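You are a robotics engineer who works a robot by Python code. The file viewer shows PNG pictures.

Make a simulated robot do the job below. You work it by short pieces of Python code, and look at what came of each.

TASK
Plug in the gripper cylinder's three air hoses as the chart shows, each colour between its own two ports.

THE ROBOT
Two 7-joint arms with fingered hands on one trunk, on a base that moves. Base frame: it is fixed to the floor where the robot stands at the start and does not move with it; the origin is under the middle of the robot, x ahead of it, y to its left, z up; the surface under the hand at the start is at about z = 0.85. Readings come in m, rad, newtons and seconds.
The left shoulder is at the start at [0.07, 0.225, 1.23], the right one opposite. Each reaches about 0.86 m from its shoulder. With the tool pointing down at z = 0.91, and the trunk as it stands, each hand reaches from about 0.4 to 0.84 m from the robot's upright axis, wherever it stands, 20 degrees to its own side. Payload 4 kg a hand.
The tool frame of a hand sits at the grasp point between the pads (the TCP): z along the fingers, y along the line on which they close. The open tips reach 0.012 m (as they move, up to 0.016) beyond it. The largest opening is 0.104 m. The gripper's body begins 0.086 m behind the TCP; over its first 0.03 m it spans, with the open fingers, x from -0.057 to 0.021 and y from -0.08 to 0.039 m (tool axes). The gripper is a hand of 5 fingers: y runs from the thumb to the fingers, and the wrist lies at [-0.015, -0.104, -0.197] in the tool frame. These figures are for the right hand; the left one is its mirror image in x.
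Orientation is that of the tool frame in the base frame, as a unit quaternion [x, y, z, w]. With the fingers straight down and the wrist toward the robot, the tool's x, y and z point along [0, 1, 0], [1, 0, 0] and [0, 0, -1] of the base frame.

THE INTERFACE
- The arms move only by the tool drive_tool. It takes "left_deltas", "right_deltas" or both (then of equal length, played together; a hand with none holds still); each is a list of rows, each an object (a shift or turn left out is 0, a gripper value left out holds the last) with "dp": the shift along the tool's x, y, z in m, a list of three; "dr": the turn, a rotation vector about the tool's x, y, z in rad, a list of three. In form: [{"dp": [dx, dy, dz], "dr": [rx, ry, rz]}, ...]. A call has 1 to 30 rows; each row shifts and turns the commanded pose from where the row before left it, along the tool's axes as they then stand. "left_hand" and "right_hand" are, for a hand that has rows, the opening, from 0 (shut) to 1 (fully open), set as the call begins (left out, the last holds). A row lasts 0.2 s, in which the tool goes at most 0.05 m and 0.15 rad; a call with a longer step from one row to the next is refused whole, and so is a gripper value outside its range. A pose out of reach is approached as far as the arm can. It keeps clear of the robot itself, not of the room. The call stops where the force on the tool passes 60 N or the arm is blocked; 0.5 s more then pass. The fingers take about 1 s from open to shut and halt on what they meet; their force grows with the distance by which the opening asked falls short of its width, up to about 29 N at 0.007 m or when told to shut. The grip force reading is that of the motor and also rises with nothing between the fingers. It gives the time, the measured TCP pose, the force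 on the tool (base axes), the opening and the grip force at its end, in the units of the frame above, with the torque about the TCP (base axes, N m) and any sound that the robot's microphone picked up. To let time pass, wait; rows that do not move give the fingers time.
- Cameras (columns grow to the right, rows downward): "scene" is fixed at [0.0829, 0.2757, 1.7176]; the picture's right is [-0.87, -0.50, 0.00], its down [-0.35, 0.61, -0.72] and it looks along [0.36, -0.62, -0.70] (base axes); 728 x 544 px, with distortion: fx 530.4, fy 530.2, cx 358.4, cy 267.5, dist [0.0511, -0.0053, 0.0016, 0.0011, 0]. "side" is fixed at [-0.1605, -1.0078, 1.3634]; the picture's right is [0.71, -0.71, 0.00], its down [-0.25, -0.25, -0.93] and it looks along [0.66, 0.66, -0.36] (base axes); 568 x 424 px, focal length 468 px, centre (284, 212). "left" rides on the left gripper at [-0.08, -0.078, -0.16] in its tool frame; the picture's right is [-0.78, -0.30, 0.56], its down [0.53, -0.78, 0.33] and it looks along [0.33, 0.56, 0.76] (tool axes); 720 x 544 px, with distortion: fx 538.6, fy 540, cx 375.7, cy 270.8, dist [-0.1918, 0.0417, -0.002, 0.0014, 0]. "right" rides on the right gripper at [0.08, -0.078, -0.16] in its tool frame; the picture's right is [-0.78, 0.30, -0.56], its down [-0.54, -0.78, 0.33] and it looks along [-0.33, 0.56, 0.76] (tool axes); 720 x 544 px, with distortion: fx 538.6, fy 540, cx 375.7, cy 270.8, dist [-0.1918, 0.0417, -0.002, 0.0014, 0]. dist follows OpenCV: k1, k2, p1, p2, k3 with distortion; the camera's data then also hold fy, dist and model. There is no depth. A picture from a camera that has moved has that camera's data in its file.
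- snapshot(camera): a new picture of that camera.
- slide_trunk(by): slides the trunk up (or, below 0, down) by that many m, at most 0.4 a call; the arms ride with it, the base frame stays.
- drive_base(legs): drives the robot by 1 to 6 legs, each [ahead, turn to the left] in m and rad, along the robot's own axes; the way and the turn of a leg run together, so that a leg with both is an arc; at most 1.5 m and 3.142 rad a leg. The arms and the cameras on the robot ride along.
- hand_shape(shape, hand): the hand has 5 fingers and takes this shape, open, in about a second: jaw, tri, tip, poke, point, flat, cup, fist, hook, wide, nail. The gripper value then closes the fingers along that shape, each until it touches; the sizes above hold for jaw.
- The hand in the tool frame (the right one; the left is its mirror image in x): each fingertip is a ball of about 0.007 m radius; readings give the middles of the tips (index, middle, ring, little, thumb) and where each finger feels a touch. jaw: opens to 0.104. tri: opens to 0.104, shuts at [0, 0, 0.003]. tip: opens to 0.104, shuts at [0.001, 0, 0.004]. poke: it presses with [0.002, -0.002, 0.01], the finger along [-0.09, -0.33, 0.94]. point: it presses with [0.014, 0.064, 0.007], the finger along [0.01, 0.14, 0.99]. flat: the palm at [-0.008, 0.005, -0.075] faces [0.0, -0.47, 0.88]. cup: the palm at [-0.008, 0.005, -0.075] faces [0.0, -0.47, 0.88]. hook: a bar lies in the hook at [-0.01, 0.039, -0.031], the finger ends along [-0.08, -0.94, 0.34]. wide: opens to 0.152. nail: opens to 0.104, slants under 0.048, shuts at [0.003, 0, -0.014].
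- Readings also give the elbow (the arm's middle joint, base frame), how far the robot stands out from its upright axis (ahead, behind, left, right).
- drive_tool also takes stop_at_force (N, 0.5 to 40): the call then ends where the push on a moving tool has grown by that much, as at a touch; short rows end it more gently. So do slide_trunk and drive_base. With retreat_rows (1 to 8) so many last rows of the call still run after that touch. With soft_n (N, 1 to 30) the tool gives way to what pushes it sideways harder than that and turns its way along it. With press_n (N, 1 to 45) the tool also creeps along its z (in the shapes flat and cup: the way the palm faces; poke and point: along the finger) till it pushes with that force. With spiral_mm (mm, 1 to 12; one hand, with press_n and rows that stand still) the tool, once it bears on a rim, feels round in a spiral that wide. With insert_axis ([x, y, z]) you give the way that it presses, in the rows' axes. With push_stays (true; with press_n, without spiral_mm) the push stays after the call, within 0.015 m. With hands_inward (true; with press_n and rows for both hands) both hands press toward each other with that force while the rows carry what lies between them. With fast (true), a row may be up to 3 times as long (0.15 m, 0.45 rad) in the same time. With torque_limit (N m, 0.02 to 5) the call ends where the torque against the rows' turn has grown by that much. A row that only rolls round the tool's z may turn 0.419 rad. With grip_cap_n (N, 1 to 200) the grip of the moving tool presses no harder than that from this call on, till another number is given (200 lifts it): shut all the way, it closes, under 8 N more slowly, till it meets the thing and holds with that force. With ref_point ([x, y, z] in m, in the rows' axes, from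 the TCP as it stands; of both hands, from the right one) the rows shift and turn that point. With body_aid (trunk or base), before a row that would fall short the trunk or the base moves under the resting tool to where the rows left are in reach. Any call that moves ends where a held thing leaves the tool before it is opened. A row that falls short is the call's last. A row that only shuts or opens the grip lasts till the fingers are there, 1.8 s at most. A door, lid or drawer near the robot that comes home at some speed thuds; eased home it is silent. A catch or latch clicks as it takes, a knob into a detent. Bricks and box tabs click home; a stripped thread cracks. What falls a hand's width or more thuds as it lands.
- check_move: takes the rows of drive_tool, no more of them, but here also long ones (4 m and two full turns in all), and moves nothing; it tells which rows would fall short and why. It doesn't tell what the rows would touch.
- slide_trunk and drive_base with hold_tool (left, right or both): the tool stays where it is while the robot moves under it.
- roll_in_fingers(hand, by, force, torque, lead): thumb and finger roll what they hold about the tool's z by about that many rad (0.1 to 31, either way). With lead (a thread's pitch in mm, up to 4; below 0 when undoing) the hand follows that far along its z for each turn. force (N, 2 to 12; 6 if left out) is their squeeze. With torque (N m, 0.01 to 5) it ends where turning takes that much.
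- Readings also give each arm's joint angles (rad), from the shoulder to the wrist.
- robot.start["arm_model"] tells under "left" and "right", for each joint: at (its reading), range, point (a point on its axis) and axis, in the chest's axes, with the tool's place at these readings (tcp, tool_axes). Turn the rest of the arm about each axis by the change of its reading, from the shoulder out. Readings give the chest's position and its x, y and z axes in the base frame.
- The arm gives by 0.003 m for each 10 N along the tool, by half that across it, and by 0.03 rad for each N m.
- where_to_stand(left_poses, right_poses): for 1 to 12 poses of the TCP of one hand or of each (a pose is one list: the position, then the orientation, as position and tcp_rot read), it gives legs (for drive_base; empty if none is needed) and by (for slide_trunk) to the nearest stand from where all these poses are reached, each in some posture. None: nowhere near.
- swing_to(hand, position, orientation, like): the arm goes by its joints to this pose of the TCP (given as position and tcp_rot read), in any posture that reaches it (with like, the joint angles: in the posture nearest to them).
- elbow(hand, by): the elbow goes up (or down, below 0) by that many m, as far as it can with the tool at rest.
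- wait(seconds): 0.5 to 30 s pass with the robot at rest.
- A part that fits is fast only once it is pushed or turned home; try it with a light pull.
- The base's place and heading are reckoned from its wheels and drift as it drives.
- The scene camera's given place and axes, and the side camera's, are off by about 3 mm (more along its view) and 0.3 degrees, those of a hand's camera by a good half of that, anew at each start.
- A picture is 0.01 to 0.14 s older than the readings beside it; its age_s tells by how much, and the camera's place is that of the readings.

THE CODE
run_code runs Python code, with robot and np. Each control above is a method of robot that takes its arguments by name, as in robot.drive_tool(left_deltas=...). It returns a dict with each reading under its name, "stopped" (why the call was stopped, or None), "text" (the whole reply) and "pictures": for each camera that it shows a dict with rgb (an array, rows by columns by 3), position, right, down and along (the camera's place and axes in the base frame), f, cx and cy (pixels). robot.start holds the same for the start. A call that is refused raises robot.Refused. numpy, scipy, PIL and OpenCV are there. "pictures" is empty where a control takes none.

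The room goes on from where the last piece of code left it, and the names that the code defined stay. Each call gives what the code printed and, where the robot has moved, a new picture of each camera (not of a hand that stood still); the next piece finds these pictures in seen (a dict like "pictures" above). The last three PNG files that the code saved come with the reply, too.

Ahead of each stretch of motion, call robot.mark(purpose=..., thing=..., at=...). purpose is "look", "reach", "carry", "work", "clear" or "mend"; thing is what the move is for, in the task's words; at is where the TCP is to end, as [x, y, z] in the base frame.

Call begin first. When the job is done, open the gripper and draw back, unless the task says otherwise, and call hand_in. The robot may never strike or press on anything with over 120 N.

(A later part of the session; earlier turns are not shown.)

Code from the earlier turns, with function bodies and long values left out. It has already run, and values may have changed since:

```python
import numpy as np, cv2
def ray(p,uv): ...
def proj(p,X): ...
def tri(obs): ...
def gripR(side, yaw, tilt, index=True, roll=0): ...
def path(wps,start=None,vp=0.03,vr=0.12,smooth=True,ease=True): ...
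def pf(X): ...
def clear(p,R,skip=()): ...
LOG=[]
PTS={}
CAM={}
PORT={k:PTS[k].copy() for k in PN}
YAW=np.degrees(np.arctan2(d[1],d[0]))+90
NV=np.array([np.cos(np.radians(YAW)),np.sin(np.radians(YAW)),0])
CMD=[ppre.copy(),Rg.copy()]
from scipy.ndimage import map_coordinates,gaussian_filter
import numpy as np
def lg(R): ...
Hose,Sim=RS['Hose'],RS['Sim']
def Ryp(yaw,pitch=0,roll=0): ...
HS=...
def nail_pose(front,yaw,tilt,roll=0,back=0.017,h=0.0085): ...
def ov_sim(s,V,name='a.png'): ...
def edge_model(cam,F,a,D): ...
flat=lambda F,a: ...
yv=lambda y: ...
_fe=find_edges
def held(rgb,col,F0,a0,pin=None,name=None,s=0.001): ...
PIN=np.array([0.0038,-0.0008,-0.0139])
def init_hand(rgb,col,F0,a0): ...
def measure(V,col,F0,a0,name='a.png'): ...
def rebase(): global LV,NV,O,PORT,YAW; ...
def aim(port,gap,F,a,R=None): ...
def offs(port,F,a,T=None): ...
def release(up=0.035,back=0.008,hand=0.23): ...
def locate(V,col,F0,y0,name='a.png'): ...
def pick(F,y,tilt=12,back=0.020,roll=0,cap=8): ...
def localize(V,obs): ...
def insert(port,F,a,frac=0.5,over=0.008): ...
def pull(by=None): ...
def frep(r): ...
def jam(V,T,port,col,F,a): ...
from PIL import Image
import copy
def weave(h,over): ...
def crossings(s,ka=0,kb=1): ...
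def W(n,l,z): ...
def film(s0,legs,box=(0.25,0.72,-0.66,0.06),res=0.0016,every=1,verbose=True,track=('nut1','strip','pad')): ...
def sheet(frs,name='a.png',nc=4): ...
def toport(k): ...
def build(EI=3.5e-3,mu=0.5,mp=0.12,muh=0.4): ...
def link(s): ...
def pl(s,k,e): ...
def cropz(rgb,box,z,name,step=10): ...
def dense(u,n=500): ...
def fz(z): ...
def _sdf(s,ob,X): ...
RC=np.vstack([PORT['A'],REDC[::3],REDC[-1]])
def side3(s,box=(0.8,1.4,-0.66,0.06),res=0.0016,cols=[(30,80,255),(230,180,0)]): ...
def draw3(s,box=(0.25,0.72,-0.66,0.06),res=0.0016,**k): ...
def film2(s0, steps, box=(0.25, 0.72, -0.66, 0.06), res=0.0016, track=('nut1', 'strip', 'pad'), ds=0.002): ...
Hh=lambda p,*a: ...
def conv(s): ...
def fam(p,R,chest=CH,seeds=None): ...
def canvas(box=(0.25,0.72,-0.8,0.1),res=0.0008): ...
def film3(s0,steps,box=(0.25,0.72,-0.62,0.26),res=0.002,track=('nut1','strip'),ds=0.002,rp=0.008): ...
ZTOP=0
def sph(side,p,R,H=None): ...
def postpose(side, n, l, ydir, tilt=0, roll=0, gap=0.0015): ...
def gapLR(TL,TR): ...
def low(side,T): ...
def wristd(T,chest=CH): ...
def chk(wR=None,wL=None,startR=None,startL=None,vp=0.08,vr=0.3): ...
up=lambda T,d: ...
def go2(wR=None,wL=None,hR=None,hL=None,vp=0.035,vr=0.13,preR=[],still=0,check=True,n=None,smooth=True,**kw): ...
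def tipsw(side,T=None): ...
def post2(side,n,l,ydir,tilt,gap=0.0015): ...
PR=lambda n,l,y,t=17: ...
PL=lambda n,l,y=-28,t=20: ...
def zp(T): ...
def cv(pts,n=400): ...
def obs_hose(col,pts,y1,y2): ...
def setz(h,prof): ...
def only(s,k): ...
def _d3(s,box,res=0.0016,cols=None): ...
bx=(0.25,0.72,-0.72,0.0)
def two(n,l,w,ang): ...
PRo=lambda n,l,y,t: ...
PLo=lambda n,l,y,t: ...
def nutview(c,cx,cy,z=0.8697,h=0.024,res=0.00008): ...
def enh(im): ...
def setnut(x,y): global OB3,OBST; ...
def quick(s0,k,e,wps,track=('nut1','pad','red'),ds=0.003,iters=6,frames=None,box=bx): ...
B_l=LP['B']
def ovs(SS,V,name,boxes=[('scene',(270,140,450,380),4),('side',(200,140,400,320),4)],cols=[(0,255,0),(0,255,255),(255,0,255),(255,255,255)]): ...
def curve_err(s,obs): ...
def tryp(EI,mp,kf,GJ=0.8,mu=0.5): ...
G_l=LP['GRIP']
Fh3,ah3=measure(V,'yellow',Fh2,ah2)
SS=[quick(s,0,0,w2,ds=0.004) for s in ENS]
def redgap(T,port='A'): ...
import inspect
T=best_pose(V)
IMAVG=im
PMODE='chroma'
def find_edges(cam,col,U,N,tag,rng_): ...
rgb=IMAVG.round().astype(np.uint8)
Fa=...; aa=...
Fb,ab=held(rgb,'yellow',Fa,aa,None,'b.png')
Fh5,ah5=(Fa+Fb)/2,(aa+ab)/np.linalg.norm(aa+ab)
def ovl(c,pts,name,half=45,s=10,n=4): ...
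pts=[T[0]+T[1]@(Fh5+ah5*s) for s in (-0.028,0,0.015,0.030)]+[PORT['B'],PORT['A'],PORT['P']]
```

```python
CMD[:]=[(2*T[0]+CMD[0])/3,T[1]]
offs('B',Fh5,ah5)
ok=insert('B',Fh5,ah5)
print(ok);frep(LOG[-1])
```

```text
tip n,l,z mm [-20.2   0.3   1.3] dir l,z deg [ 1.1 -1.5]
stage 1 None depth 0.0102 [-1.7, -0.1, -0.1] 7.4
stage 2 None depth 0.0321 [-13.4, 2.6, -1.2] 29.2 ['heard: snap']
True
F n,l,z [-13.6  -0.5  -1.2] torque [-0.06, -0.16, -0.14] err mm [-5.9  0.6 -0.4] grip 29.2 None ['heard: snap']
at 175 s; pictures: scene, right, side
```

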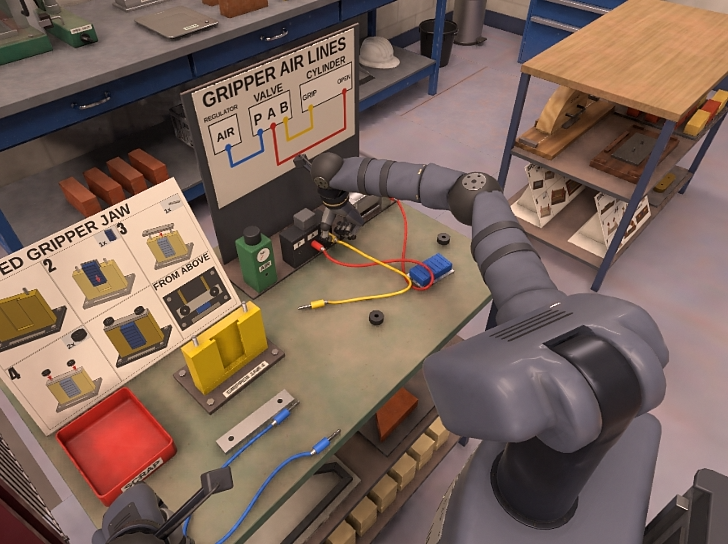

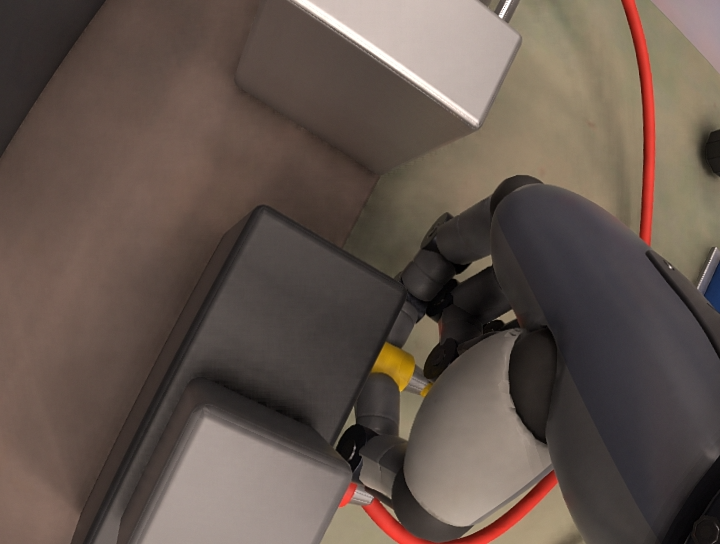

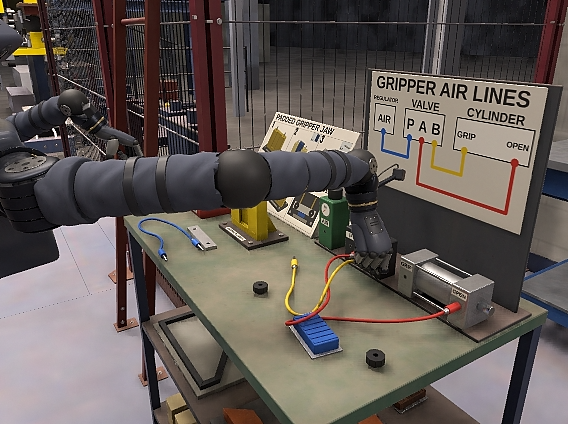

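```python
r=pull();frep(r)
```

```text
pull N 3.9 hand ahead of cmd mm 1.1 None
F n,l,z [ 3.9 -1.3 -1.6] torque [0.01, 0.07, -0.02] err mm [ 1.1  2.4 -1.4] grip 29.0 None []
at 176 s; pictures: scene, side
```

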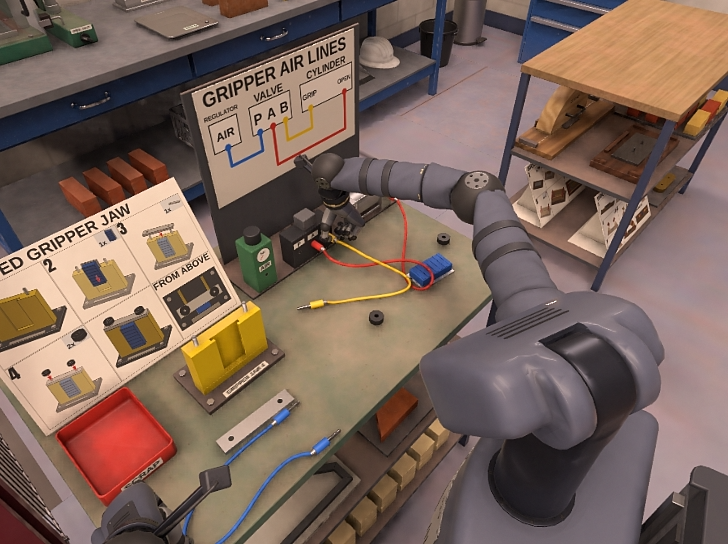

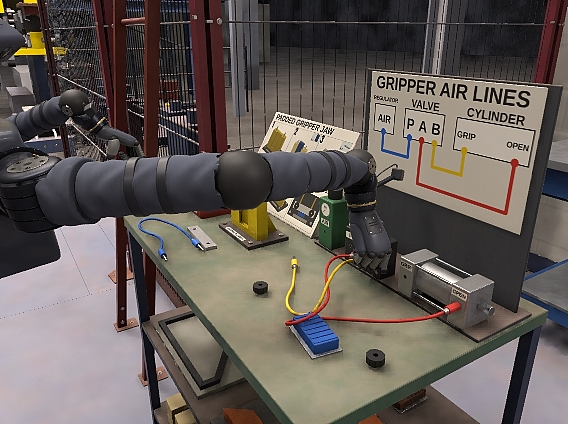

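```python
def avg(c,n=4):
    p=robot.snapshot(camera=c)['pictures'][c];im=np.mean([p['rgb'].astype(float)]+[robot.snapshot(camera=c)['pictures'][c]['rgb'].astype(float) for _ in range(n-1)],0).round().astype(np.uint8)
    q=dict(CAM[c] if c in CAM else p);q['rgb']=im;return q
VS={c:avg(c) for c in ('scene','side')}
cropz(VS['scene']['rgb'],(280,190,470,340),8,'a.png');cropz(VS['side']['rgb'],(240,230,480,380),7,'b.png')
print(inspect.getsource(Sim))
```

```text
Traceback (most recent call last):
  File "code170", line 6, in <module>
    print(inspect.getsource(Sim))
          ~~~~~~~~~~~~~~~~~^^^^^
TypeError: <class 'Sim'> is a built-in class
at 176 s; pictures: a.png, b.png
```

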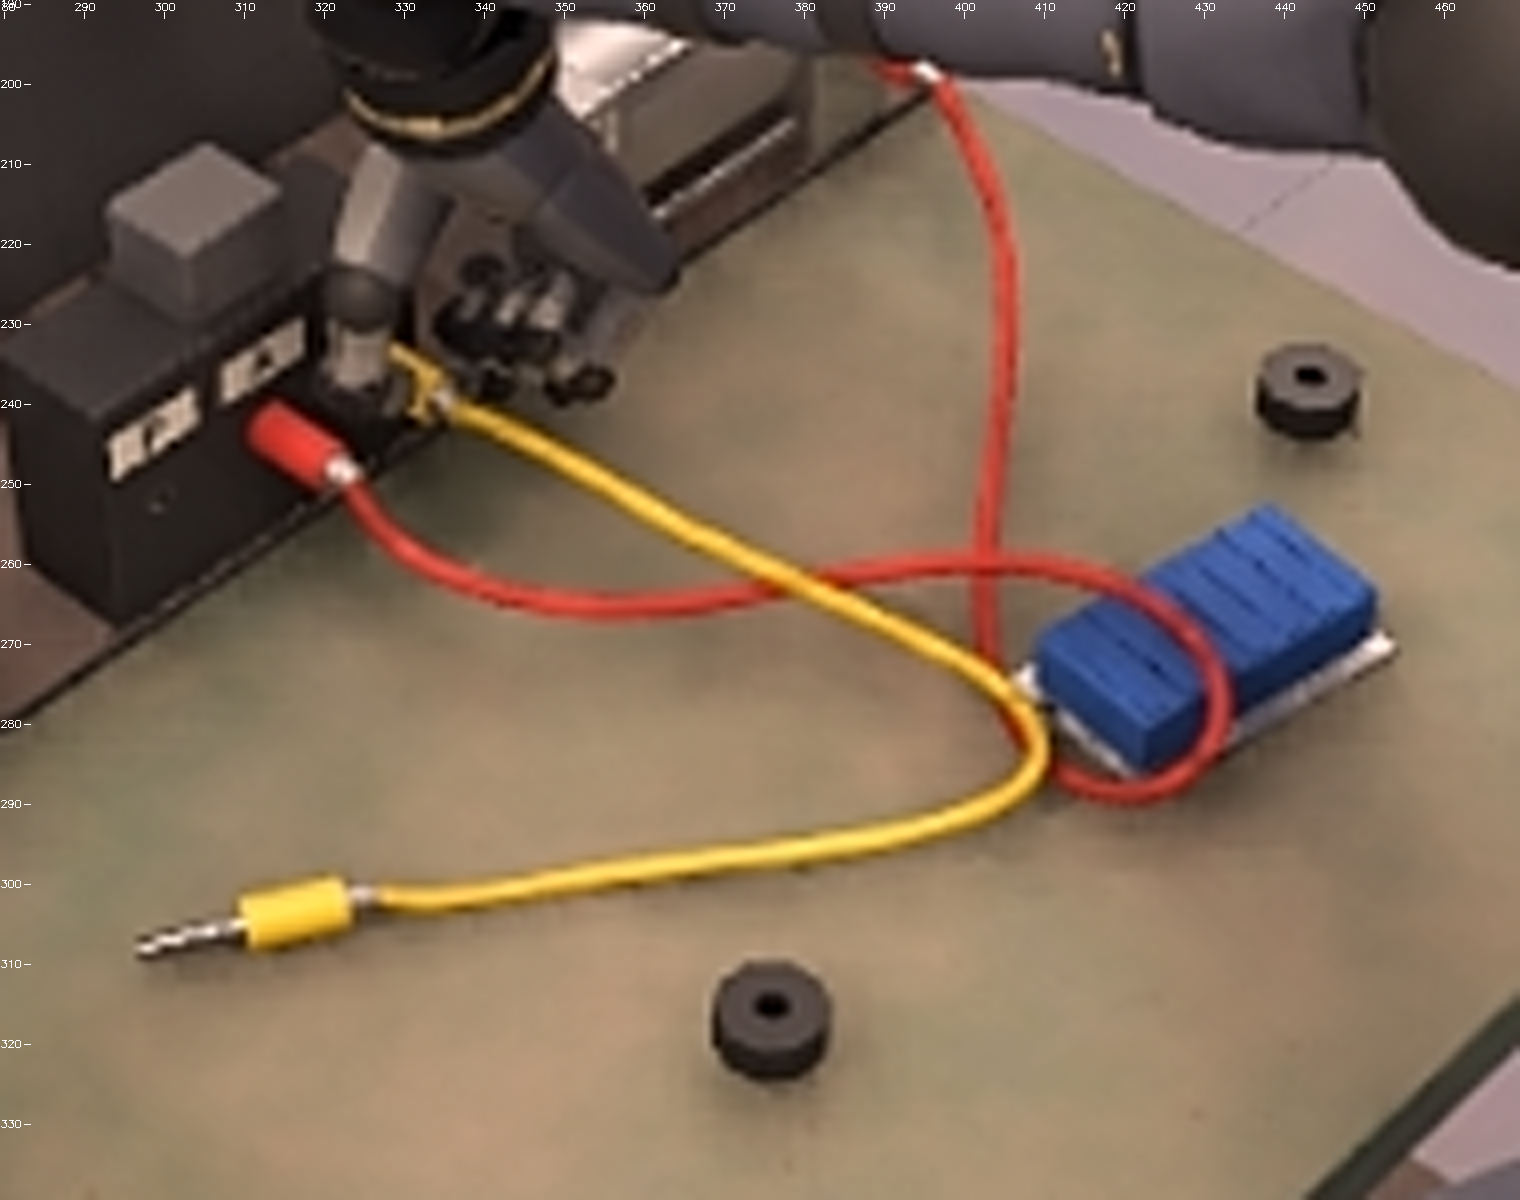

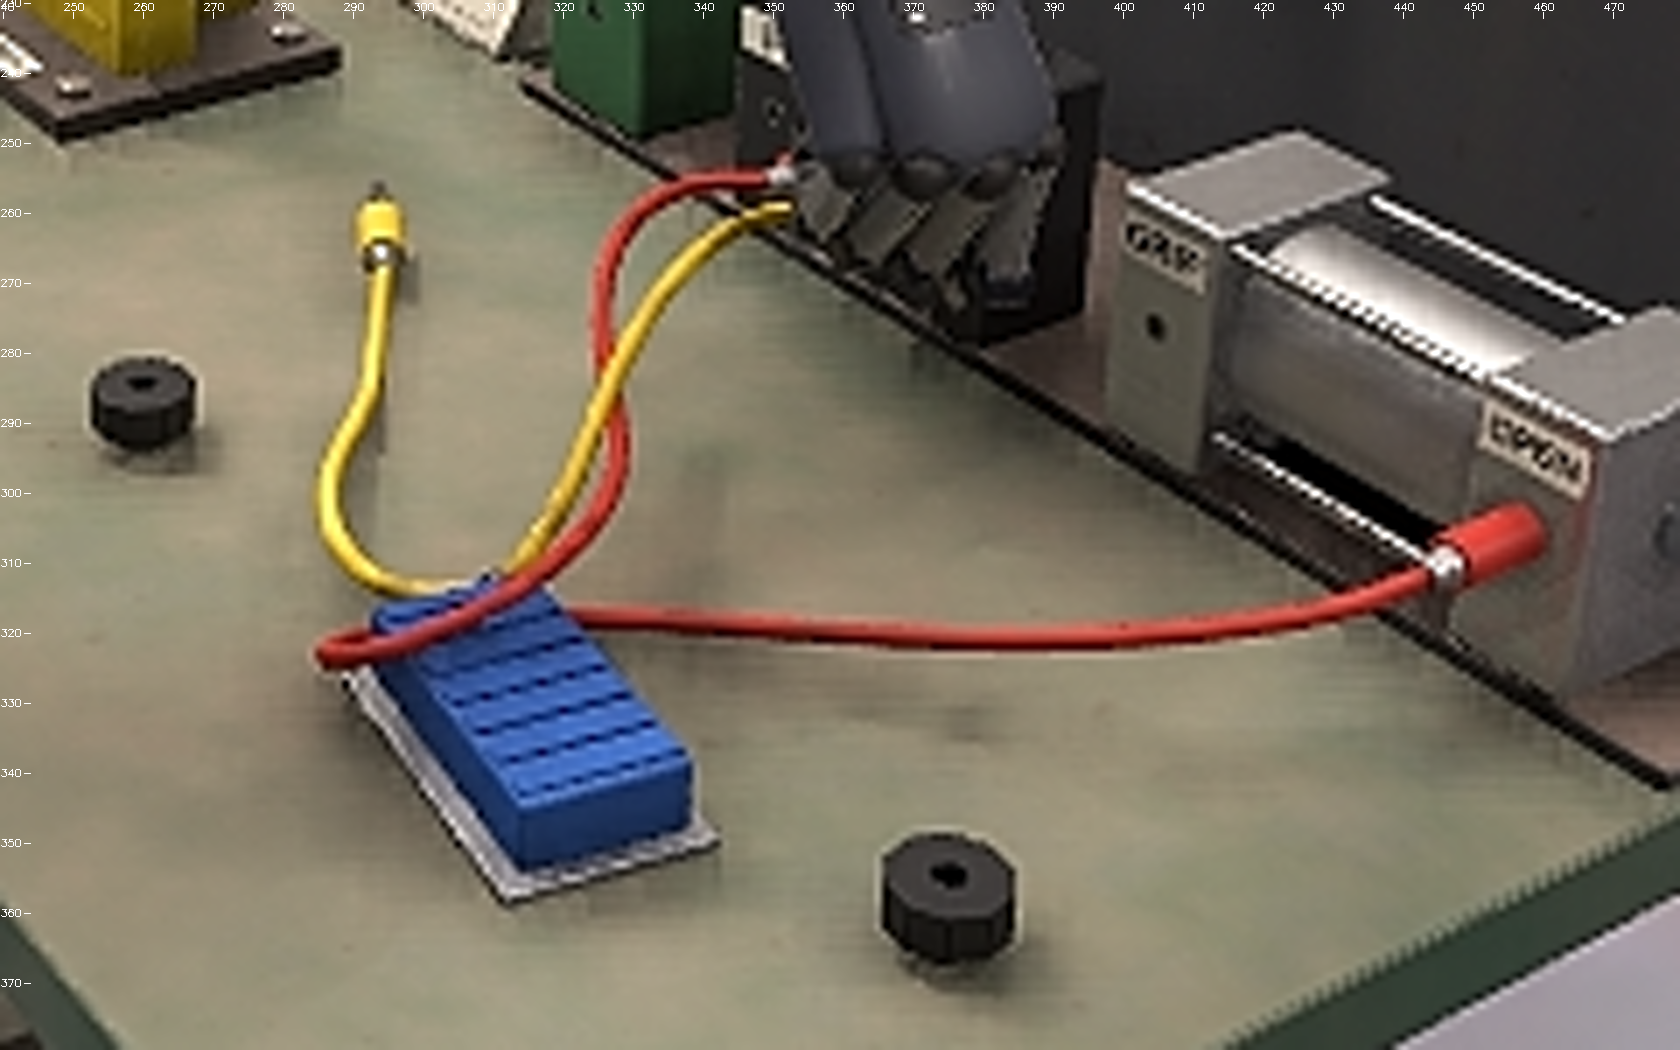

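```python
print([m for m in dir(Sim) if not m.startswith('_')])
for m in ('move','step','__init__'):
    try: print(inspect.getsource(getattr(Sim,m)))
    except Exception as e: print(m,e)
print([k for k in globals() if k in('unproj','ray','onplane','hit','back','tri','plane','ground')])
```

```text
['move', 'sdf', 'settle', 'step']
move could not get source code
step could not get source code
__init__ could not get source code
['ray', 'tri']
at 176 s; pictures: none, as the robot has not moved
```

```python
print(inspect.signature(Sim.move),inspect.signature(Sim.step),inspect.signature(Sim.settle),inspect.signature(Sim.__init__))
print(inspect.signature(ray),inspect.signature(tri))
def onz(cam,uv,z):
    d=ray(cam,uv);d=np.array(d).reshape(-1)[-3:];return cam['position']+d*(z-cam['position'][2])/d[2]
print(ray(VS['scene'],(310,304)))
Fy=onz(VS['scene'],(309.7,304.7),0.8577);Ry=onz(VS['scene'],(322.5,302.3),0.8577);Ty=onz(VS['scene'],(296.3,308),0.8577)
print(Fy,Ry,Ty,np.degrees(np.arctan2(*(Ty-Ry)[1::-1])),np.linalg.norm(Ty-Ry))
s=quick(SS[1],0,0,[(W(-0.075,B_l,0.93),YAW,0,24),(W(-0.066,B_l,0.9),YAW,0,24),(W(-0.016,B_l,0.9),YAW,0,24)])
ovs([s],VS,'a.png',boxes=[('scene',(280,190,470,340),5),('side',(240,230,400,380),5)])
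print(pl(s,0,1))
```

```text
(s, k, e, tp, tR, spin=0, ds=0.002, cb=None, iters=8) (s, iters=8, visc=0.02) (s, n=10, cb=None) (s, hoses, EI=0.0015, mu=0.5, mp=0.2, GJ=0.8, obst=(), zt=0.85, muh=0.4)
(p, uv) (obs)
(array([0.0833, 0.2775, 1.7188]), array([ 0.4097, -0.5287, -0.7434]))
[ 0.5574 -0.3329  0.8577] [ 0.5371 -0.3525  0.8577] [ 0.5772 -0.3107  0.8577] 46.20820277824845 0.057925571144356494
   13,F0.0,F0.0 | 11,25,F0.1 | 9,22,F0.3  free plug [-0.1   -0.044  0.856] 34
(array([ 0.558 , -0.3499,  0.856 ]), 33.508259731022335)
at 176 s; pictures: a.png
```

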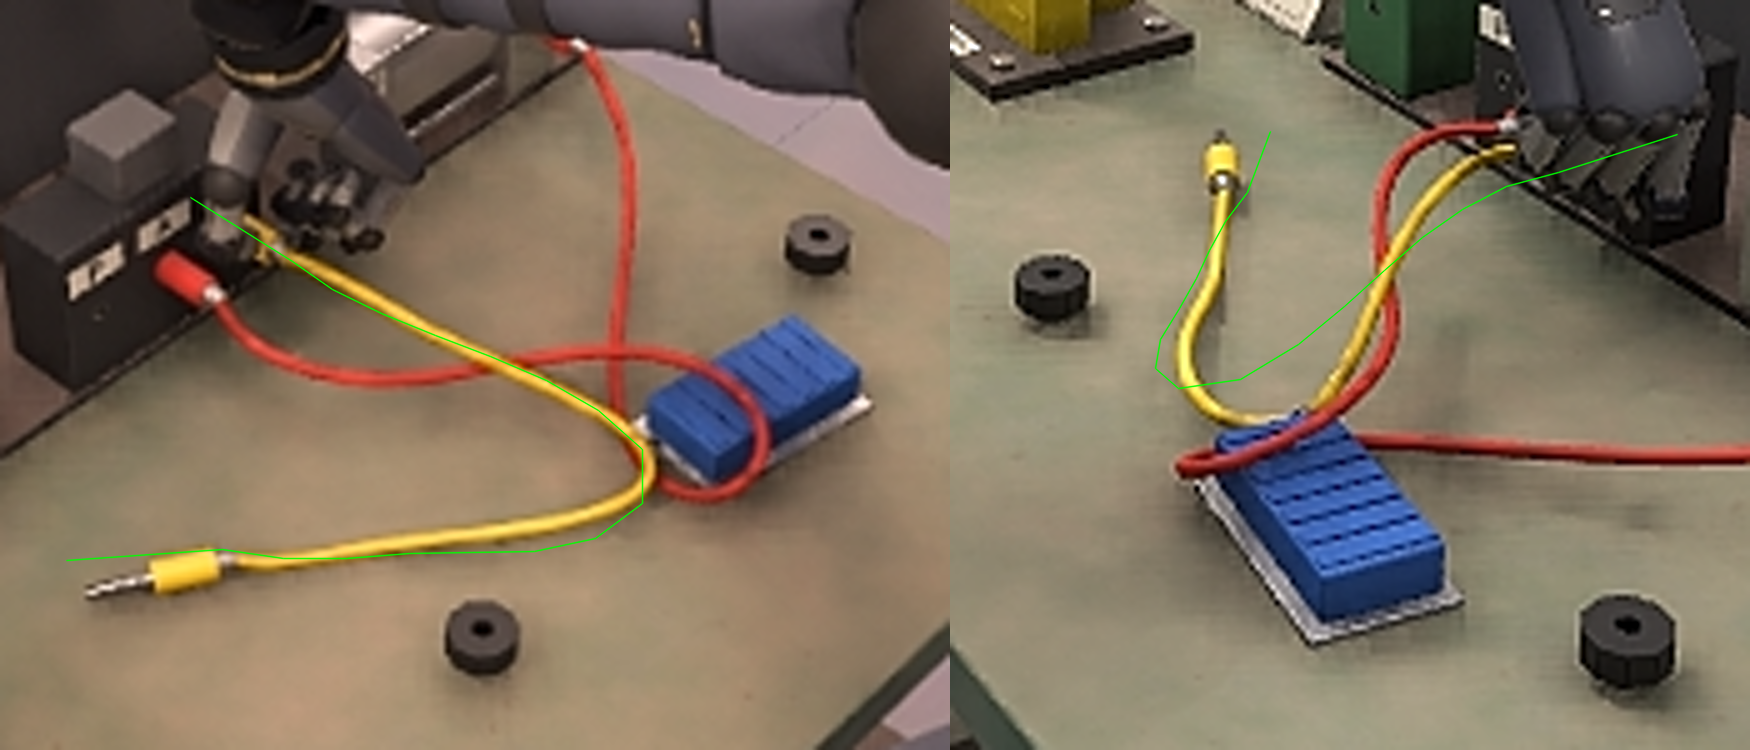

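```python
def tri2(u1,u2):
    o1,d1=ray(VS['scene'],u1);o2,d2=ray(VS['side'],u2);t=np.linalg.lstsq(np.array([d1,-d2]).T,o2-o1,rcond=None)[0];a,b=o1+t[0]*d1,o2+t[1]*d2;return (a+b)/2,np.linalg.norm(a-b)
def poly(p,n=30):
    p=np.array(p,float);d=np.r_[0,np.cumsum(np.linalg.norm(np.diff(p,axis=0),axis=1))];t=np.linspace(0,d[-1],n);from scipy.interpolate import CubicSpline;return CubicSpline(d,p)(t)
sc_=np.array([(450,402),(600,475),(700,535),(800,585),(900,632),(980,678),(1030,720),(1037,760),(1000,800),(900,832),(760,855),(600,875),(480,893),(400,897)])/8+[280,190]-0.5
sd_=np.array([(790,210),(740,228),(690,270),(640,335),(600,410),(565,490),(525,555),(480,588),(420,590),(365,570),(332,520),(332,465),(360,415),(376,370),(380,280)])/7+[240,230]-0.5
A_=poly(sc_,25);B_=poly(sd_,200)
D=np.array([[tri2(a,b)[1] for b in B_] for a in A_])
# monotone matching
C=D.copy();
for i in range(1,len(A_)):
    for j in range(200): C[i,j]=D[i,j]+min(C[i-1,k]+2e-5*abs(j-k-8) for k in range(max(0,j-30),j+1))
j=C[-1].argmin();J=[j]
for i in range(len(A_)-1,0,-1):
    ks=range(max(0,j-30),j+1);j=min(ks,key=lambda k:C[i-1,k]+2e-5*abs(j-k-8));J.append(j)
J=J[::-1];YC=np.array([tri2(a,B_[j])[0] for a,j in zip(A_,J)]);print(np.c_[pf(YC).round(3),(D[np.arange(25),J]*1e3).round(1)])
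print(pf(s.h[0].geo()[0]).round(3))
print(pf(np.array([0.414,-0.370,0.85])),pf(np.array([0.378,-0.557,0.85])));print(pf(RC).round(3))
```

```text
[[-0.048 -0.17   0.912 11.8  ]
 [-0.059 -0.177  0.913  0.2  ]
 [-0.077 -0.179  0.914  0.1  ]
 [-0.094 -0.182  0.911  0.2  ]
 [-0.109 -0.186  0.906  0.5  ]
 [-0.123 -0.191  0.9    0.5  ]
 [-0.136 -0.198  0.894  0.4  ]
 [-0.149 -0.205  0.888  0.1  ]
 [-0.162 -0.213  0.881  0.5  ]
 [-0.175 -0.221  0.874  0.5  ]
 [-0.188 -0.227  0.868  0.2  ]
 [-0.203 -0.231  0.864  0.2  ]
 [-0.221 -0.224  0.862  0.3  ]
 [-0.228 -0.206  0.861  0.   ]
 [-0.226 -0.185  0.865  0.   ]
 [-0.219 -0.17   0.865  0.1  ]
 [-0.209 -0.158  0.864  0.5  ]
 [-0.199 -0.147  0.862  0.2  ]
 [-0.188 -0.136  0.859  0.3  ]
 [-0.177 -0.125  0.857  0.5  ]
 [-0.166 -0.113  0.856  0.6  ]
 [-0.157 -0.101  0.854  0.5  ]
 [-0.147 -0.089  0.854  0.5  ]
 [-0.139 -0.076  0.855  0.2  ]
 [-0.13  -0.062  0.858  0.7  ]]
[[ 0.029 -0.182  0.9  ]
 [-0.039 -0.182  0.9  ]
 [-0.066 -0.181  0.9  ]
 [-0.093 -0.185  0.899]
 [-0.119 -0.193  0.897]
 [-0.145 -0.202  0.894]
 [-0.17  -0.21   0.89 ]
 [-0.196 -0.216  0.885]
 [-0.223 -0.216  0.878]
 [-0.239 -0.197  0.869]
 [-0.233 -0.172  0.863]
 [-0.217 -0.15   0.86 ]
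 [-0.197 -0.132  0.858]
 [-0.177 -0.113  0.857]
 [-0.158 -0.094  0.856]
 [-0.137 -0.075  0.855]
 [-0.115 -0.06   0.857]
 [-0.068 -0.01   0.855]]
[[-0.2354 -0.0963  0.85  ]] [[-0.2275 -0.2866  0.85  ]]
[[ 0.    -0.14   0.9  ]
 [-0.032 -0.139  0.901]
 [-0.067 -0.13   0.901]
 [-0.094 -0.137  0.893]
 [-0.116 -0.154  0.889]
 [-0.134 -0.175  0.887]
 [-0.15  -0.198  0.887]
 [-0.161 -0.226  0.886]
 [-0.169 -0.261  0.871]
 [-0.195 -0.274  0.874]
 [-0.228 -0.271  0.882]
 [-0.256 -0.259  0.877]
 [-0.265 -0.236  0.864]
 [-0.242 -0.223  0.855]
 [-0.21  -0.231  0.854]
 [-0.182 -0.251  0.857]
 [-0.158 -0.278  0.862]
 [-0.137 -0.308  0.868]
 [-0.117 -0.337  0.877]
 [-0.093 -0.364  0.885]
 [-0.064 -0.387  0.893]
 [-0.042 -0.396  0.899]]
at 176 s; pictures: none, as the robot has not moved
```

```python
import time
def dcurve(s,k,C):
    G=s.h[k].geo()[0];Gd=np.vstack([np.linspace(G[i],G[i+1],10) for i in range(len(G)-1)]);return np.sqrt(np.mean([np.min(np.sum((Gd-c)**2,1)) for c in C]))
F2=Fy;y2=46.0
cand=[]
for r1 in (24,60,90,-20):
    t=time.time();q=copy.deepcopy(s)
    q.move(0,0,W(-0.016,B_l,0.9),Ryp(YAW,0,r1),0,ds=0.003)
    q.move(0,1,F2-0.016*yv(y2),Ryp(y2,0,0),0,ds=0.002);q.settle(10)
    print(r1,round(dcurve(q,0,YC[1:]),4),round(time.time()-t,1));cand.append(q)
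ovs(cand,VS,'a.png',boxes=[('scene',(280,190,470,340),5),('side',(240,230,400,380),5)])
print(vars(s).keys(),vars(s.h[0]).keys())
```

```text
24 0.0115 3.2
60 0.0137 4.6
90 0.016 7.7
-20 0.0107 7.5
dict_keys(['h', 'EI', 'mu', 'mp', 'GJ', 'obst', 'zt', 'kc', 'force', 'muh', 'roll']) dict_keys(['len', 'n', 'R', 'rest', 'p0', 'lk', 'o', 'r', 'm', 'hold', 'vel'])
at 176 s; pictures: a.png
```

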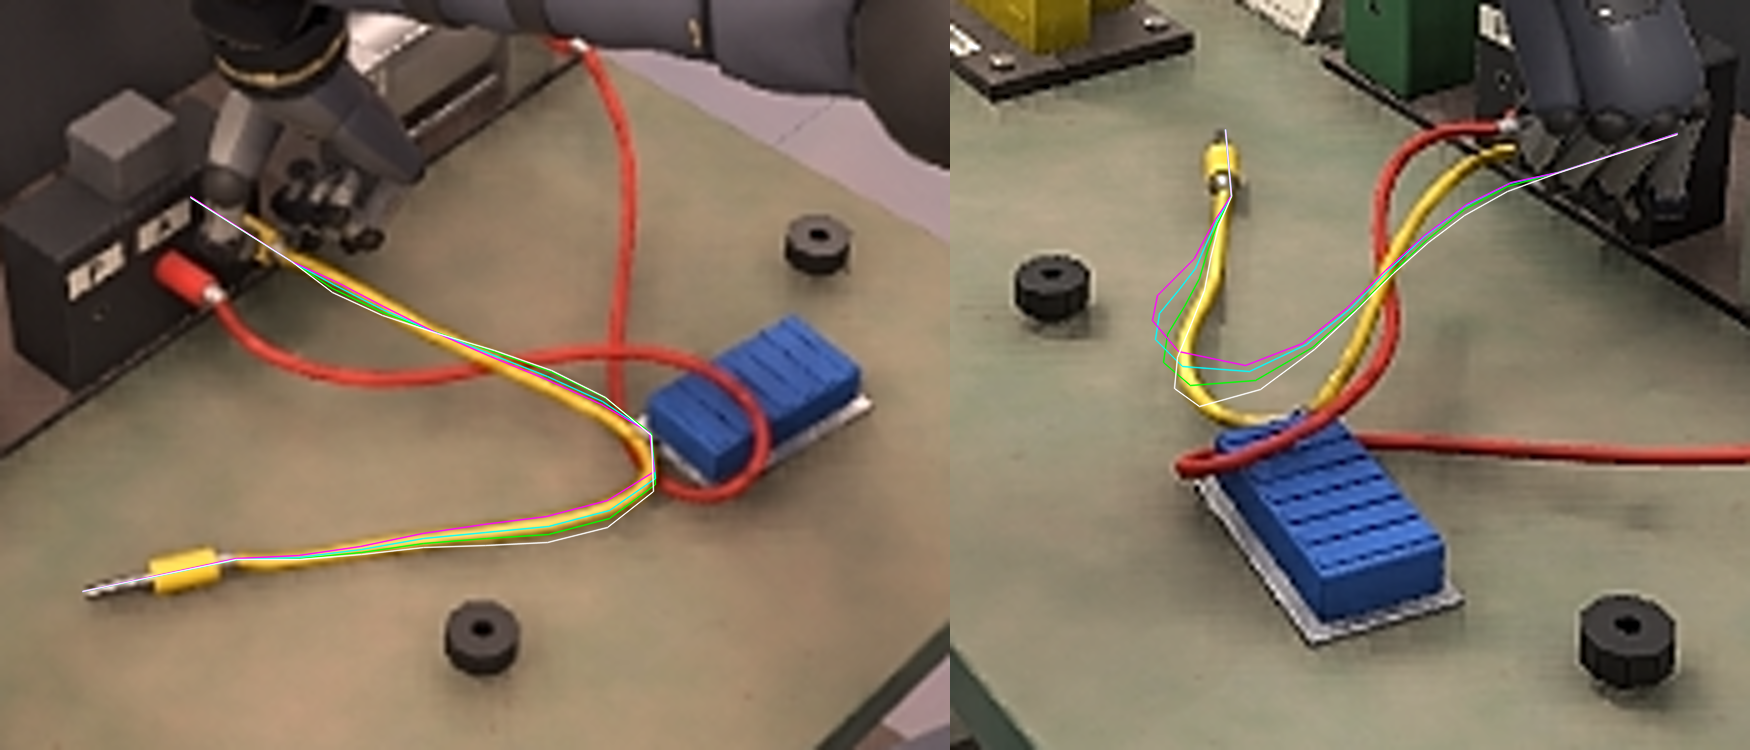

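```python
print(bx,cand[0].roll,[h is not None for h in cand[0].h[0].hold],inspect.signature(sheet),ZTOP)
p0=F2-0.016*yv(y2);print(pf(p0))
fr=[]
wA=[(p0+[0,0,0.04],y2),(W(-0.10,-0.08,0.96),30),(W(-0.09,-0.15,0.99),10),(W(-0.085,-0.22,0.985),-5),(W(-0.08,G_l,0.95),YAW),(W(-0.07,G_l,0.9),YAW),(W(-0.016,G_l,0.9),YAW)]
res=[]
for q in (cand[3],cand[0]):
    res.append(quick(q,0,1,wA,frames=fr))
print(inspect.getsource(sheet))
sheet(fr,'a.png',7)
```

```text
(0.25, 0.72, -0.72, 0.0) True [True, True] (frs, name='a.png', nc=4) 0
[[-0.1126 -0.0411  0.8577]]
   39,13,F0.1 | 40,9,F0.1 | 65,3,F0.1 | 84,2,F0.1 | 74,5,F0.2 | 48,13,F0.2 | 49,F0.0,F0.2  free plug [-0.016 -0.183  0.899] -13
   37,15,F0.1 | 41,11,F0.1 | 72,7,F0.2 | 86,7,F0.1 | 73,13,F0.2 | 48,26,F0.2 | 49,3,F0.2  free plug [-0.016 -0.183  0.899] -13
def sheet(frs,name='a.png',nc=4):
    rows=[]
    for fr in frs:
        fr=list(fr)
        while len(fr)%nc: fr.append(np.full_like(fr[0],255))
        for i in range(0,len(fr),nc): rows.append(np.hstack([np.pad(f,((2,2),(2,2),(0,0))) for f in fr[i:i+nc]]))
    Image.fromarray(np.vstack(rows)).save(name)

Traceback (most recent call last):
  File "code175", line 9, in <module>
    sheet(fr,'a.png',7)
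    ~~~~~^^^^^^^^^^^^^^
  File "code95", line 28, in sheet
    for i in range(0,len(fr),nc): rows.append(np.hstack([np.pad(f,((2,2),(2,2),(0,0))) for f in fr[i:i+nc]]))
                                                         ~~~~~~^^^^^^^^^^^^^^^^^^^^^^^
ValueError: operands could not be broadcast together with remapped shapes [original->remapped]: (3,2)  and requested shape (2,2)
at 176 s; pictures: none, as the robot has not moved
```

```python
sheet([fr[:7],fr[7:]],'a.png',4)
for q in res: print(pf(q.h[0].geo()[0]).round(3))
ovs(res,VS,'b.png',boxes=[('scene',(280,190,470,340),5),('side',(240,230,420,380),5)])
```

```text
[[ 0.03  -0.182  0.899]
 [-0.038 -0.183  0.899]
 [-0.065 -0.187  0.896]
 [-0.089 -0.199  0.894]
 [-0.111 -0.216  0.891]
 [-0.132 -0.232  0.888]
 [-0.156 -0.245  0.885]
 [-0.183 -0.25   0.882]
 [-0.208 -0.241  0.88 ]
 [-0.21  -0.216  0.882]
 [-0.187 -0.204  0.888]
 [-0.16  -0.209  0.892]
 [-0.137 -0.222  0.895]
 [-0.113 -0.235  0.897]
 [-0.088 -0.247  0.898]
 [-0.063 -0.259  0.899]
 [-0.038 -0.27   0.9  ]
 [ 0.03  -0.27   0.9  ]]
[[ 0.03  -0.182  0.899]
 [-0.038 -0.183  0.899]
 [-0.065 -0.187  0.899]
 [-0.089 -0.199  0.895]
 [-0.111 -0.215  0.892]
 [-0.133 -0.232  0.888]
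 [-0.156 -0.245  0.885]
 [-0.183 -0.25   0.883]
 [-0.209 -0.241  0.884]
 [-0.211 -0.216  0.889]
 [-0.187 -0.204  0.893]
 [-0.161 -0.209  0.895]
 [-0.136 -0.221  0.896]
 [-0.113 -0.235  0.897]
 [-0.088 -0.247  0.898]
 [-0.063 -0.259  0.899]
 [-0.038 -0.27   0.899]
 [ 0.03  -0.27   0.899]]
at 176 s; pictures: a.png, b.png
```

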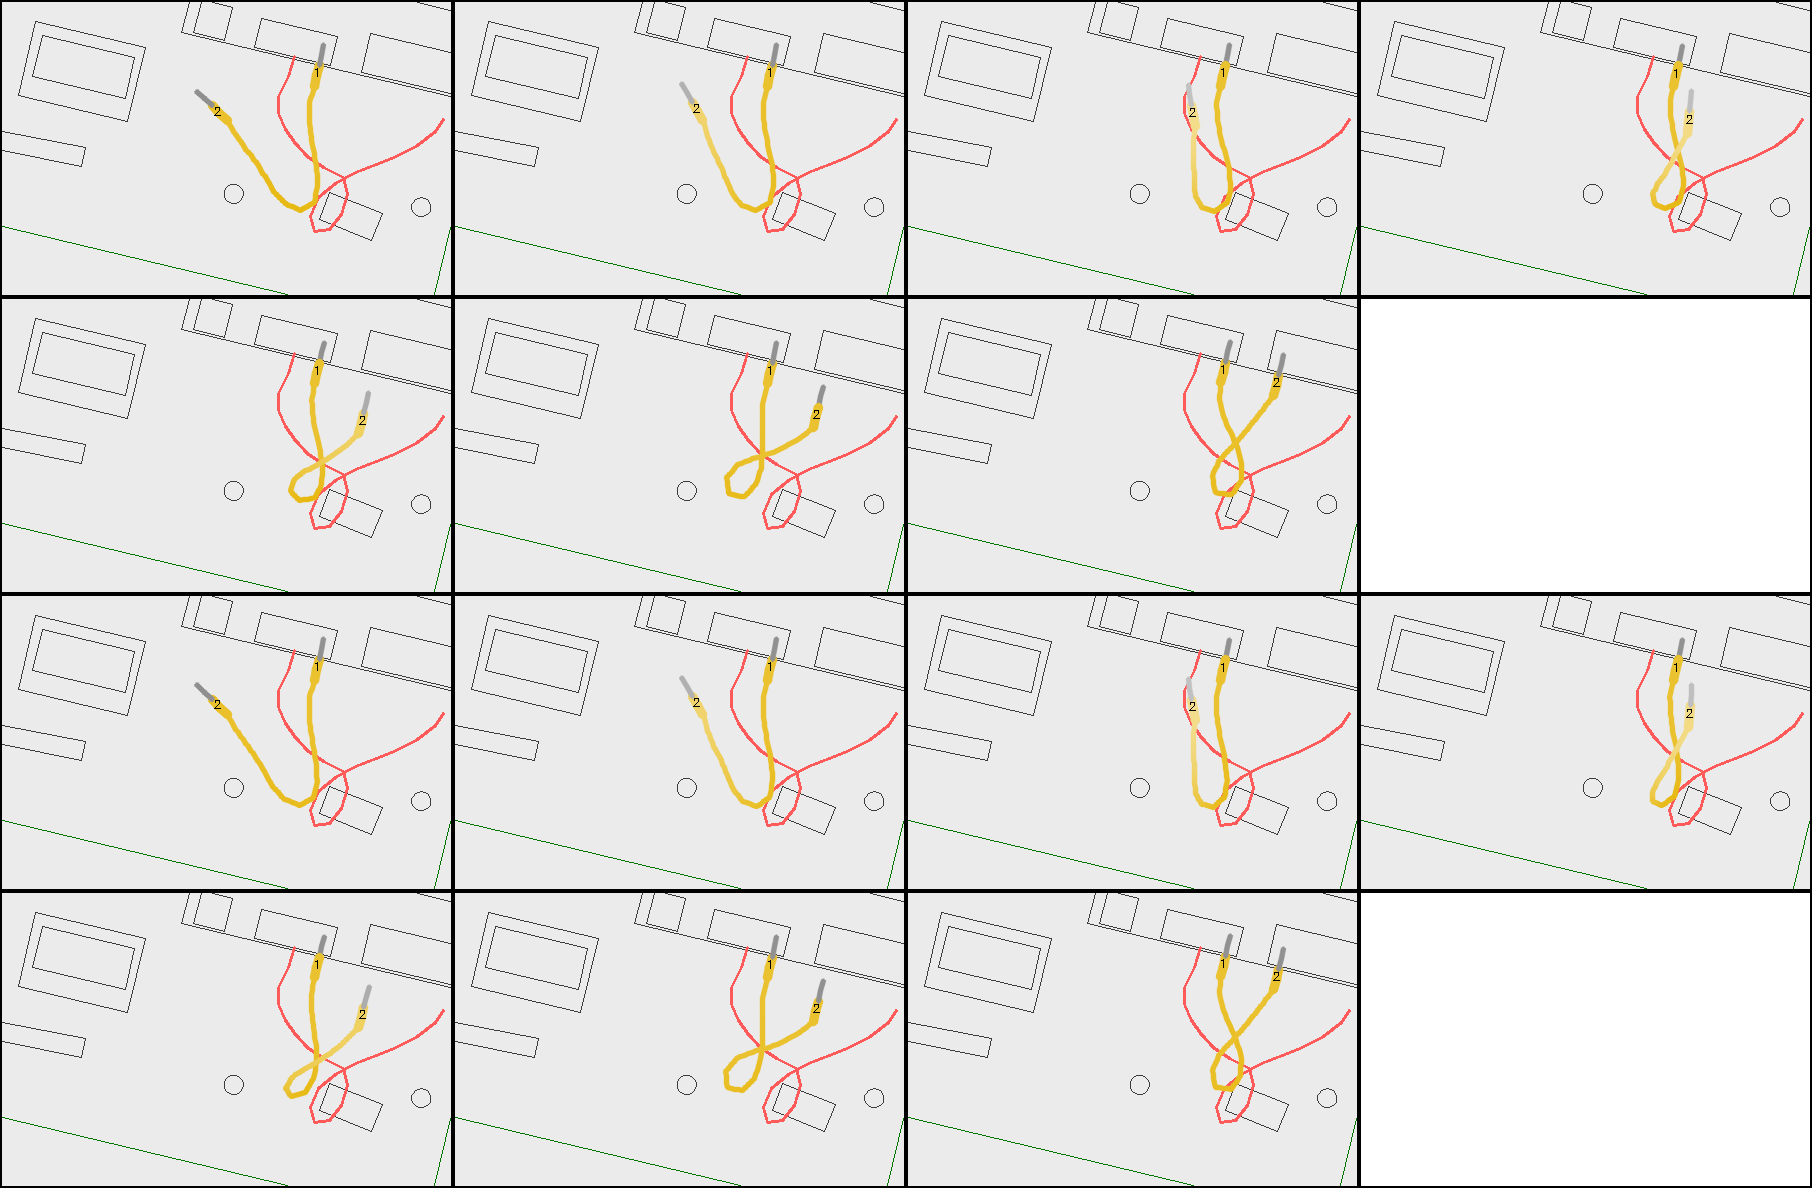

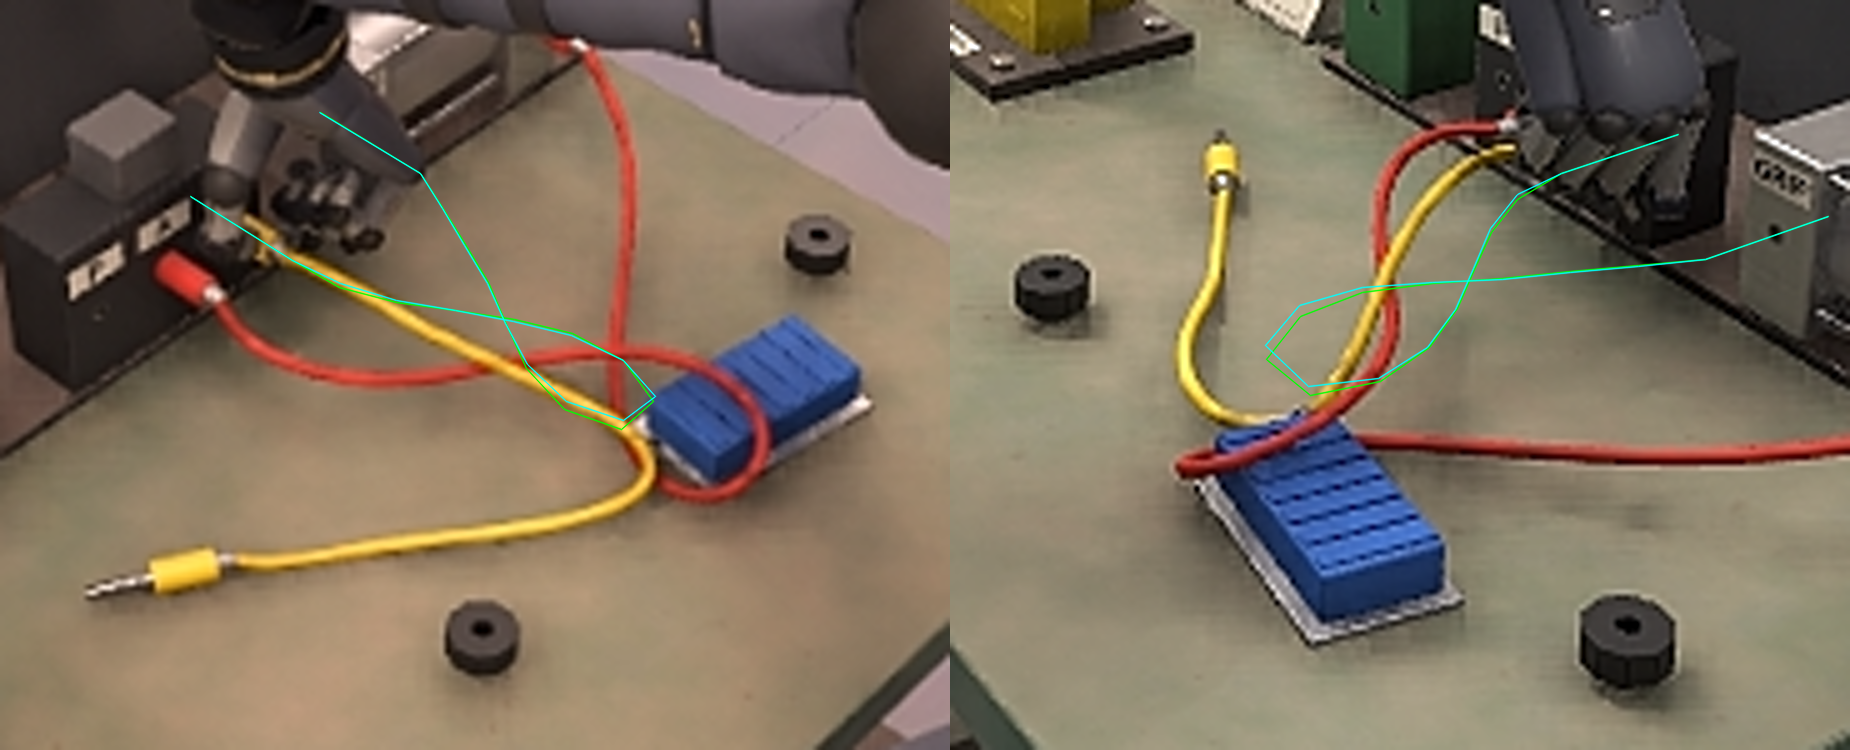

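```python
print(len(HS)); print([(np.round(c,3).tolist(),r) for c,r in HS])
def hosegap(T,C,H=None):
    H=H or HS;A=np.array([T[0]+T[1]@np.array(c) for c,r in H]);rr=np.array([r for c,r in H]);Cd=np.vstack([np.linspace(C[i],C[i+1],6) for i in range(len(C)-1)])
    d=np.linalg.norm(A[:,None]-Cd[None],axis=2).min(1)-rr-0.0035;return round(float(d.min()),4),int(d.argmin())
Tg=nail_pose(F2,y2,14,0,back=0.020)
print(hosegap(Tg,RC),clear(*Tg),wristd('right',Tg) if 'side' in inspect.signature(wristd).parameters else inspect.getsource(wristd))
for r_ in (0,25,45):
    w=[(p0+[0,0,0.04],y2),(W(-0.10,-0.08,0.96),30,0,r_*.2),(W(-0.09,-0.15,0.99),10,0,r_*.5),(W(-0.085,-0.22,0.985),-5,0,r_*.8),(W(-0.08,G_l,0.95),YAW,0,r_),(W(-0.07,G_l,0.9),YAW,0,r_),(W(-0.016,G_l,0.9),YAW,0,r_)]
    q=quick(cand[3],0,1,w);G=q.h[0].geo()[0];t=np.diff(G,axis=0);t/=np.linalg.norm(t,axis=1)[:,None];print(r_,np.degrees(np.arccos((t[1:]*t[:-1]).sum(1))).round())
```

```text
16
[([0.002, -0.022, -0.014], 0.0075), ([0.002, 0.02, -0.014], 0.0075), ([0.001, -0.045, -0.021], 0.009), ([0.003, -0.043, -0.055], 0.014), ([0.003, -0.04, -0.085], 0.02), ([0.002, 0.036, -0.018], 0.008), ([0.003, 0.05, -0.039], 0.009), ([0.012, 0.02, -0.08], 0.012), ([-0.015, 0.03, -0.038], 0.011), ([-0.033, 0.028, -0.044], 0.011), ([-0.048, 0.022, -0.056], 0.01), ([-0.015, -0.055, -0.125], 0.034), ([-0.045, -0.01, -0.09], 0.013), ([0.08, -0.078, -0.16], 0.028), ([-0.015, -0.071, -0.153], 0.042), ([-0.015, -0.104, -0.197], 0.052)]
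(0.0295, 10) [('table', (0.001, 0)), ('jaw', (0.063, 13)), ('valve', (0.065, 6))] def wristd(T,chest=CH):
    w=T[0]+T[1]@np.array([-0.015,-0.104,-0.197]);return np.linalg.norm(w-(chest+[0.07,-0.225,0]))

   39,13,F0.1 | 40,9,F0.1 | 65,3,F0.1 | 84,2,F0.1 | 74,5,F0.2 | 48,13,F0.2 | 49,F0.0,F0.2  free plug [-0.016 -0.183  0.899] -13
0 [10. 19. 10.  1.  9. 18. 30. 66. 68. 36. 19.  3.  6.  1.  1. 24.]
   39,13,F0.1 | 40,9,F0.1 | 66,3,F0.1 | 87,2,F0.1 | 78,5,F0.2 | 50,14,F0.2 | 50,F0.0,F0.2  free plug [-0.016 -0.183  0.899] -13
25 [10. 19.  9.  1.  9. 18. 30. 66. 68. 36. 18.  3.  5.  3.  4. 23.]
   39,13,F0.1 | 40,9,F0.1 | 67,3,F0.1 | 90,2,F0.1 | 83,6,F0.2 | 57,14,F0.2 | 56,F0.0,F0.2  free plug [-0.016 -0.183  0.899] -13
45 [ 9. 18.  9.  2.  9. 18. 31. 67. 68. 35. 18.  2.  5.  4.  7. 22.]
at 176 s; pictures: none, as the robot has not moved
```

```python
T0=(CMD[0]+0.002*NV,CMD[1]);zt=CMD[1][:,2]
Tp=up(Tg,0.040)
w=[(T0[0]-0.025*zt-0.004*NV,T0[1]),(W(-0.075,-0.175,0.965),gripR('right',YAW+8,8,True,14)),(W(-0.105,-0.09,0.955),gripR('right',30,13,True,3)),Tp]
ps=path(w,start=T0,vp=0.025,vr=0.12)
YC2=np.vstack([W(0,B_l,0.9),YC[1:]])
for T_ in ps: print(pf(T_[0])[0].round(3),clear(*T_)[:2],hosegap(T_,RC),hosegap(T_,YC2),round(wristd(T_),3))
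chk(w)
```

```text
[-0.025 -0.181  0.898] [('valve', (0.014, 2)), ('sol', (0.017, 3))] (0.0231, 0) (0.0088, 0) 0.571
[-0.035 -0.185  0.918] [('valve', (0.026, 0)), ('cyl', (0.026, 6))] (0.0386, 0) (0.0222, 0) 0.558
[-0.05  -0.181  0.936] [('valve', (0.041, 1)), ('cyl', (0.042, 6))] (0.0529, 0) (0.0314, 1) 0.532
[-0.066 -0.177  0.954] [('valve', (0.059, 1)), ('cyl', (0.064, 6))] (0.0677, 0) (0.043, 1) 0.506
[-0.077 -0.168  0.963] [('valve', (0.069, 5)), ('cyl', (0.079, 6))] (0.0742, 0) (0.0493, 1) 0.483
[-0.083 -0.153  0.962] [('valve', (0.071, 5)), ('sol', (0.078, 1))] (0.0722, 0) (0.0479, 1) 0.463
[-0.088 -0.137  0.961] [('valve', (0.073, 5)), ('sol', (0.075, 5))] (0.066, 1) (0.0477, 5) 0.444
[-0.094 -0.122  0.959] [('sol', (0.073, 6)), ('valve', (0.074, 5))] (0.0614, 1) (0.0513, 5) 0.426
[-0.099 -0.106  0.957] [('sol', (0.072, 6)), ('valve', (0.076, 5))] (0.0608, 5) (0.0596, 5) 0.409
[-0.104 -0.091  0.952] [('sol', (0.072, 6)), ('valve', (0.077, 5))] (0.0578, 5) (0.0686, 5) 0.394
[-0.107 -0.077  0.935] [('valve', (0.071, 6)), ('sol', (0.071, 6))] (0.048, 5) (0.0671, 9) 0.384
[-0.11  -0.064  0.915] [('valve', (0.065, 6)), ('table', (0.071, 1))] (0.0429, 5) (0.0611, 0) 0.378
[-0.112 -0.051  0.894] [('table', (0.051, 1)), ('valve', (0.065, 6))] (0.0389, 9) (0.0441, 0) 0.373
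[-0.114 -0.044  0.884] [('table', (0.041, 0)), ('valve', (0.065, 6))] (0.0377, 9) (0.0378, 0) 0.371
5 rows: every row is in reach
right fingertips at the last pose, as now bent (base frame): [[0.549, -0.355, 0.9], [0.525, -0.363, 0.94], [0.511, -0.373, 0.943], [0.502, -0.383, 0.945], [0.533, -0.34, 0.902]]
at 176 s; pictures: scene, side
```

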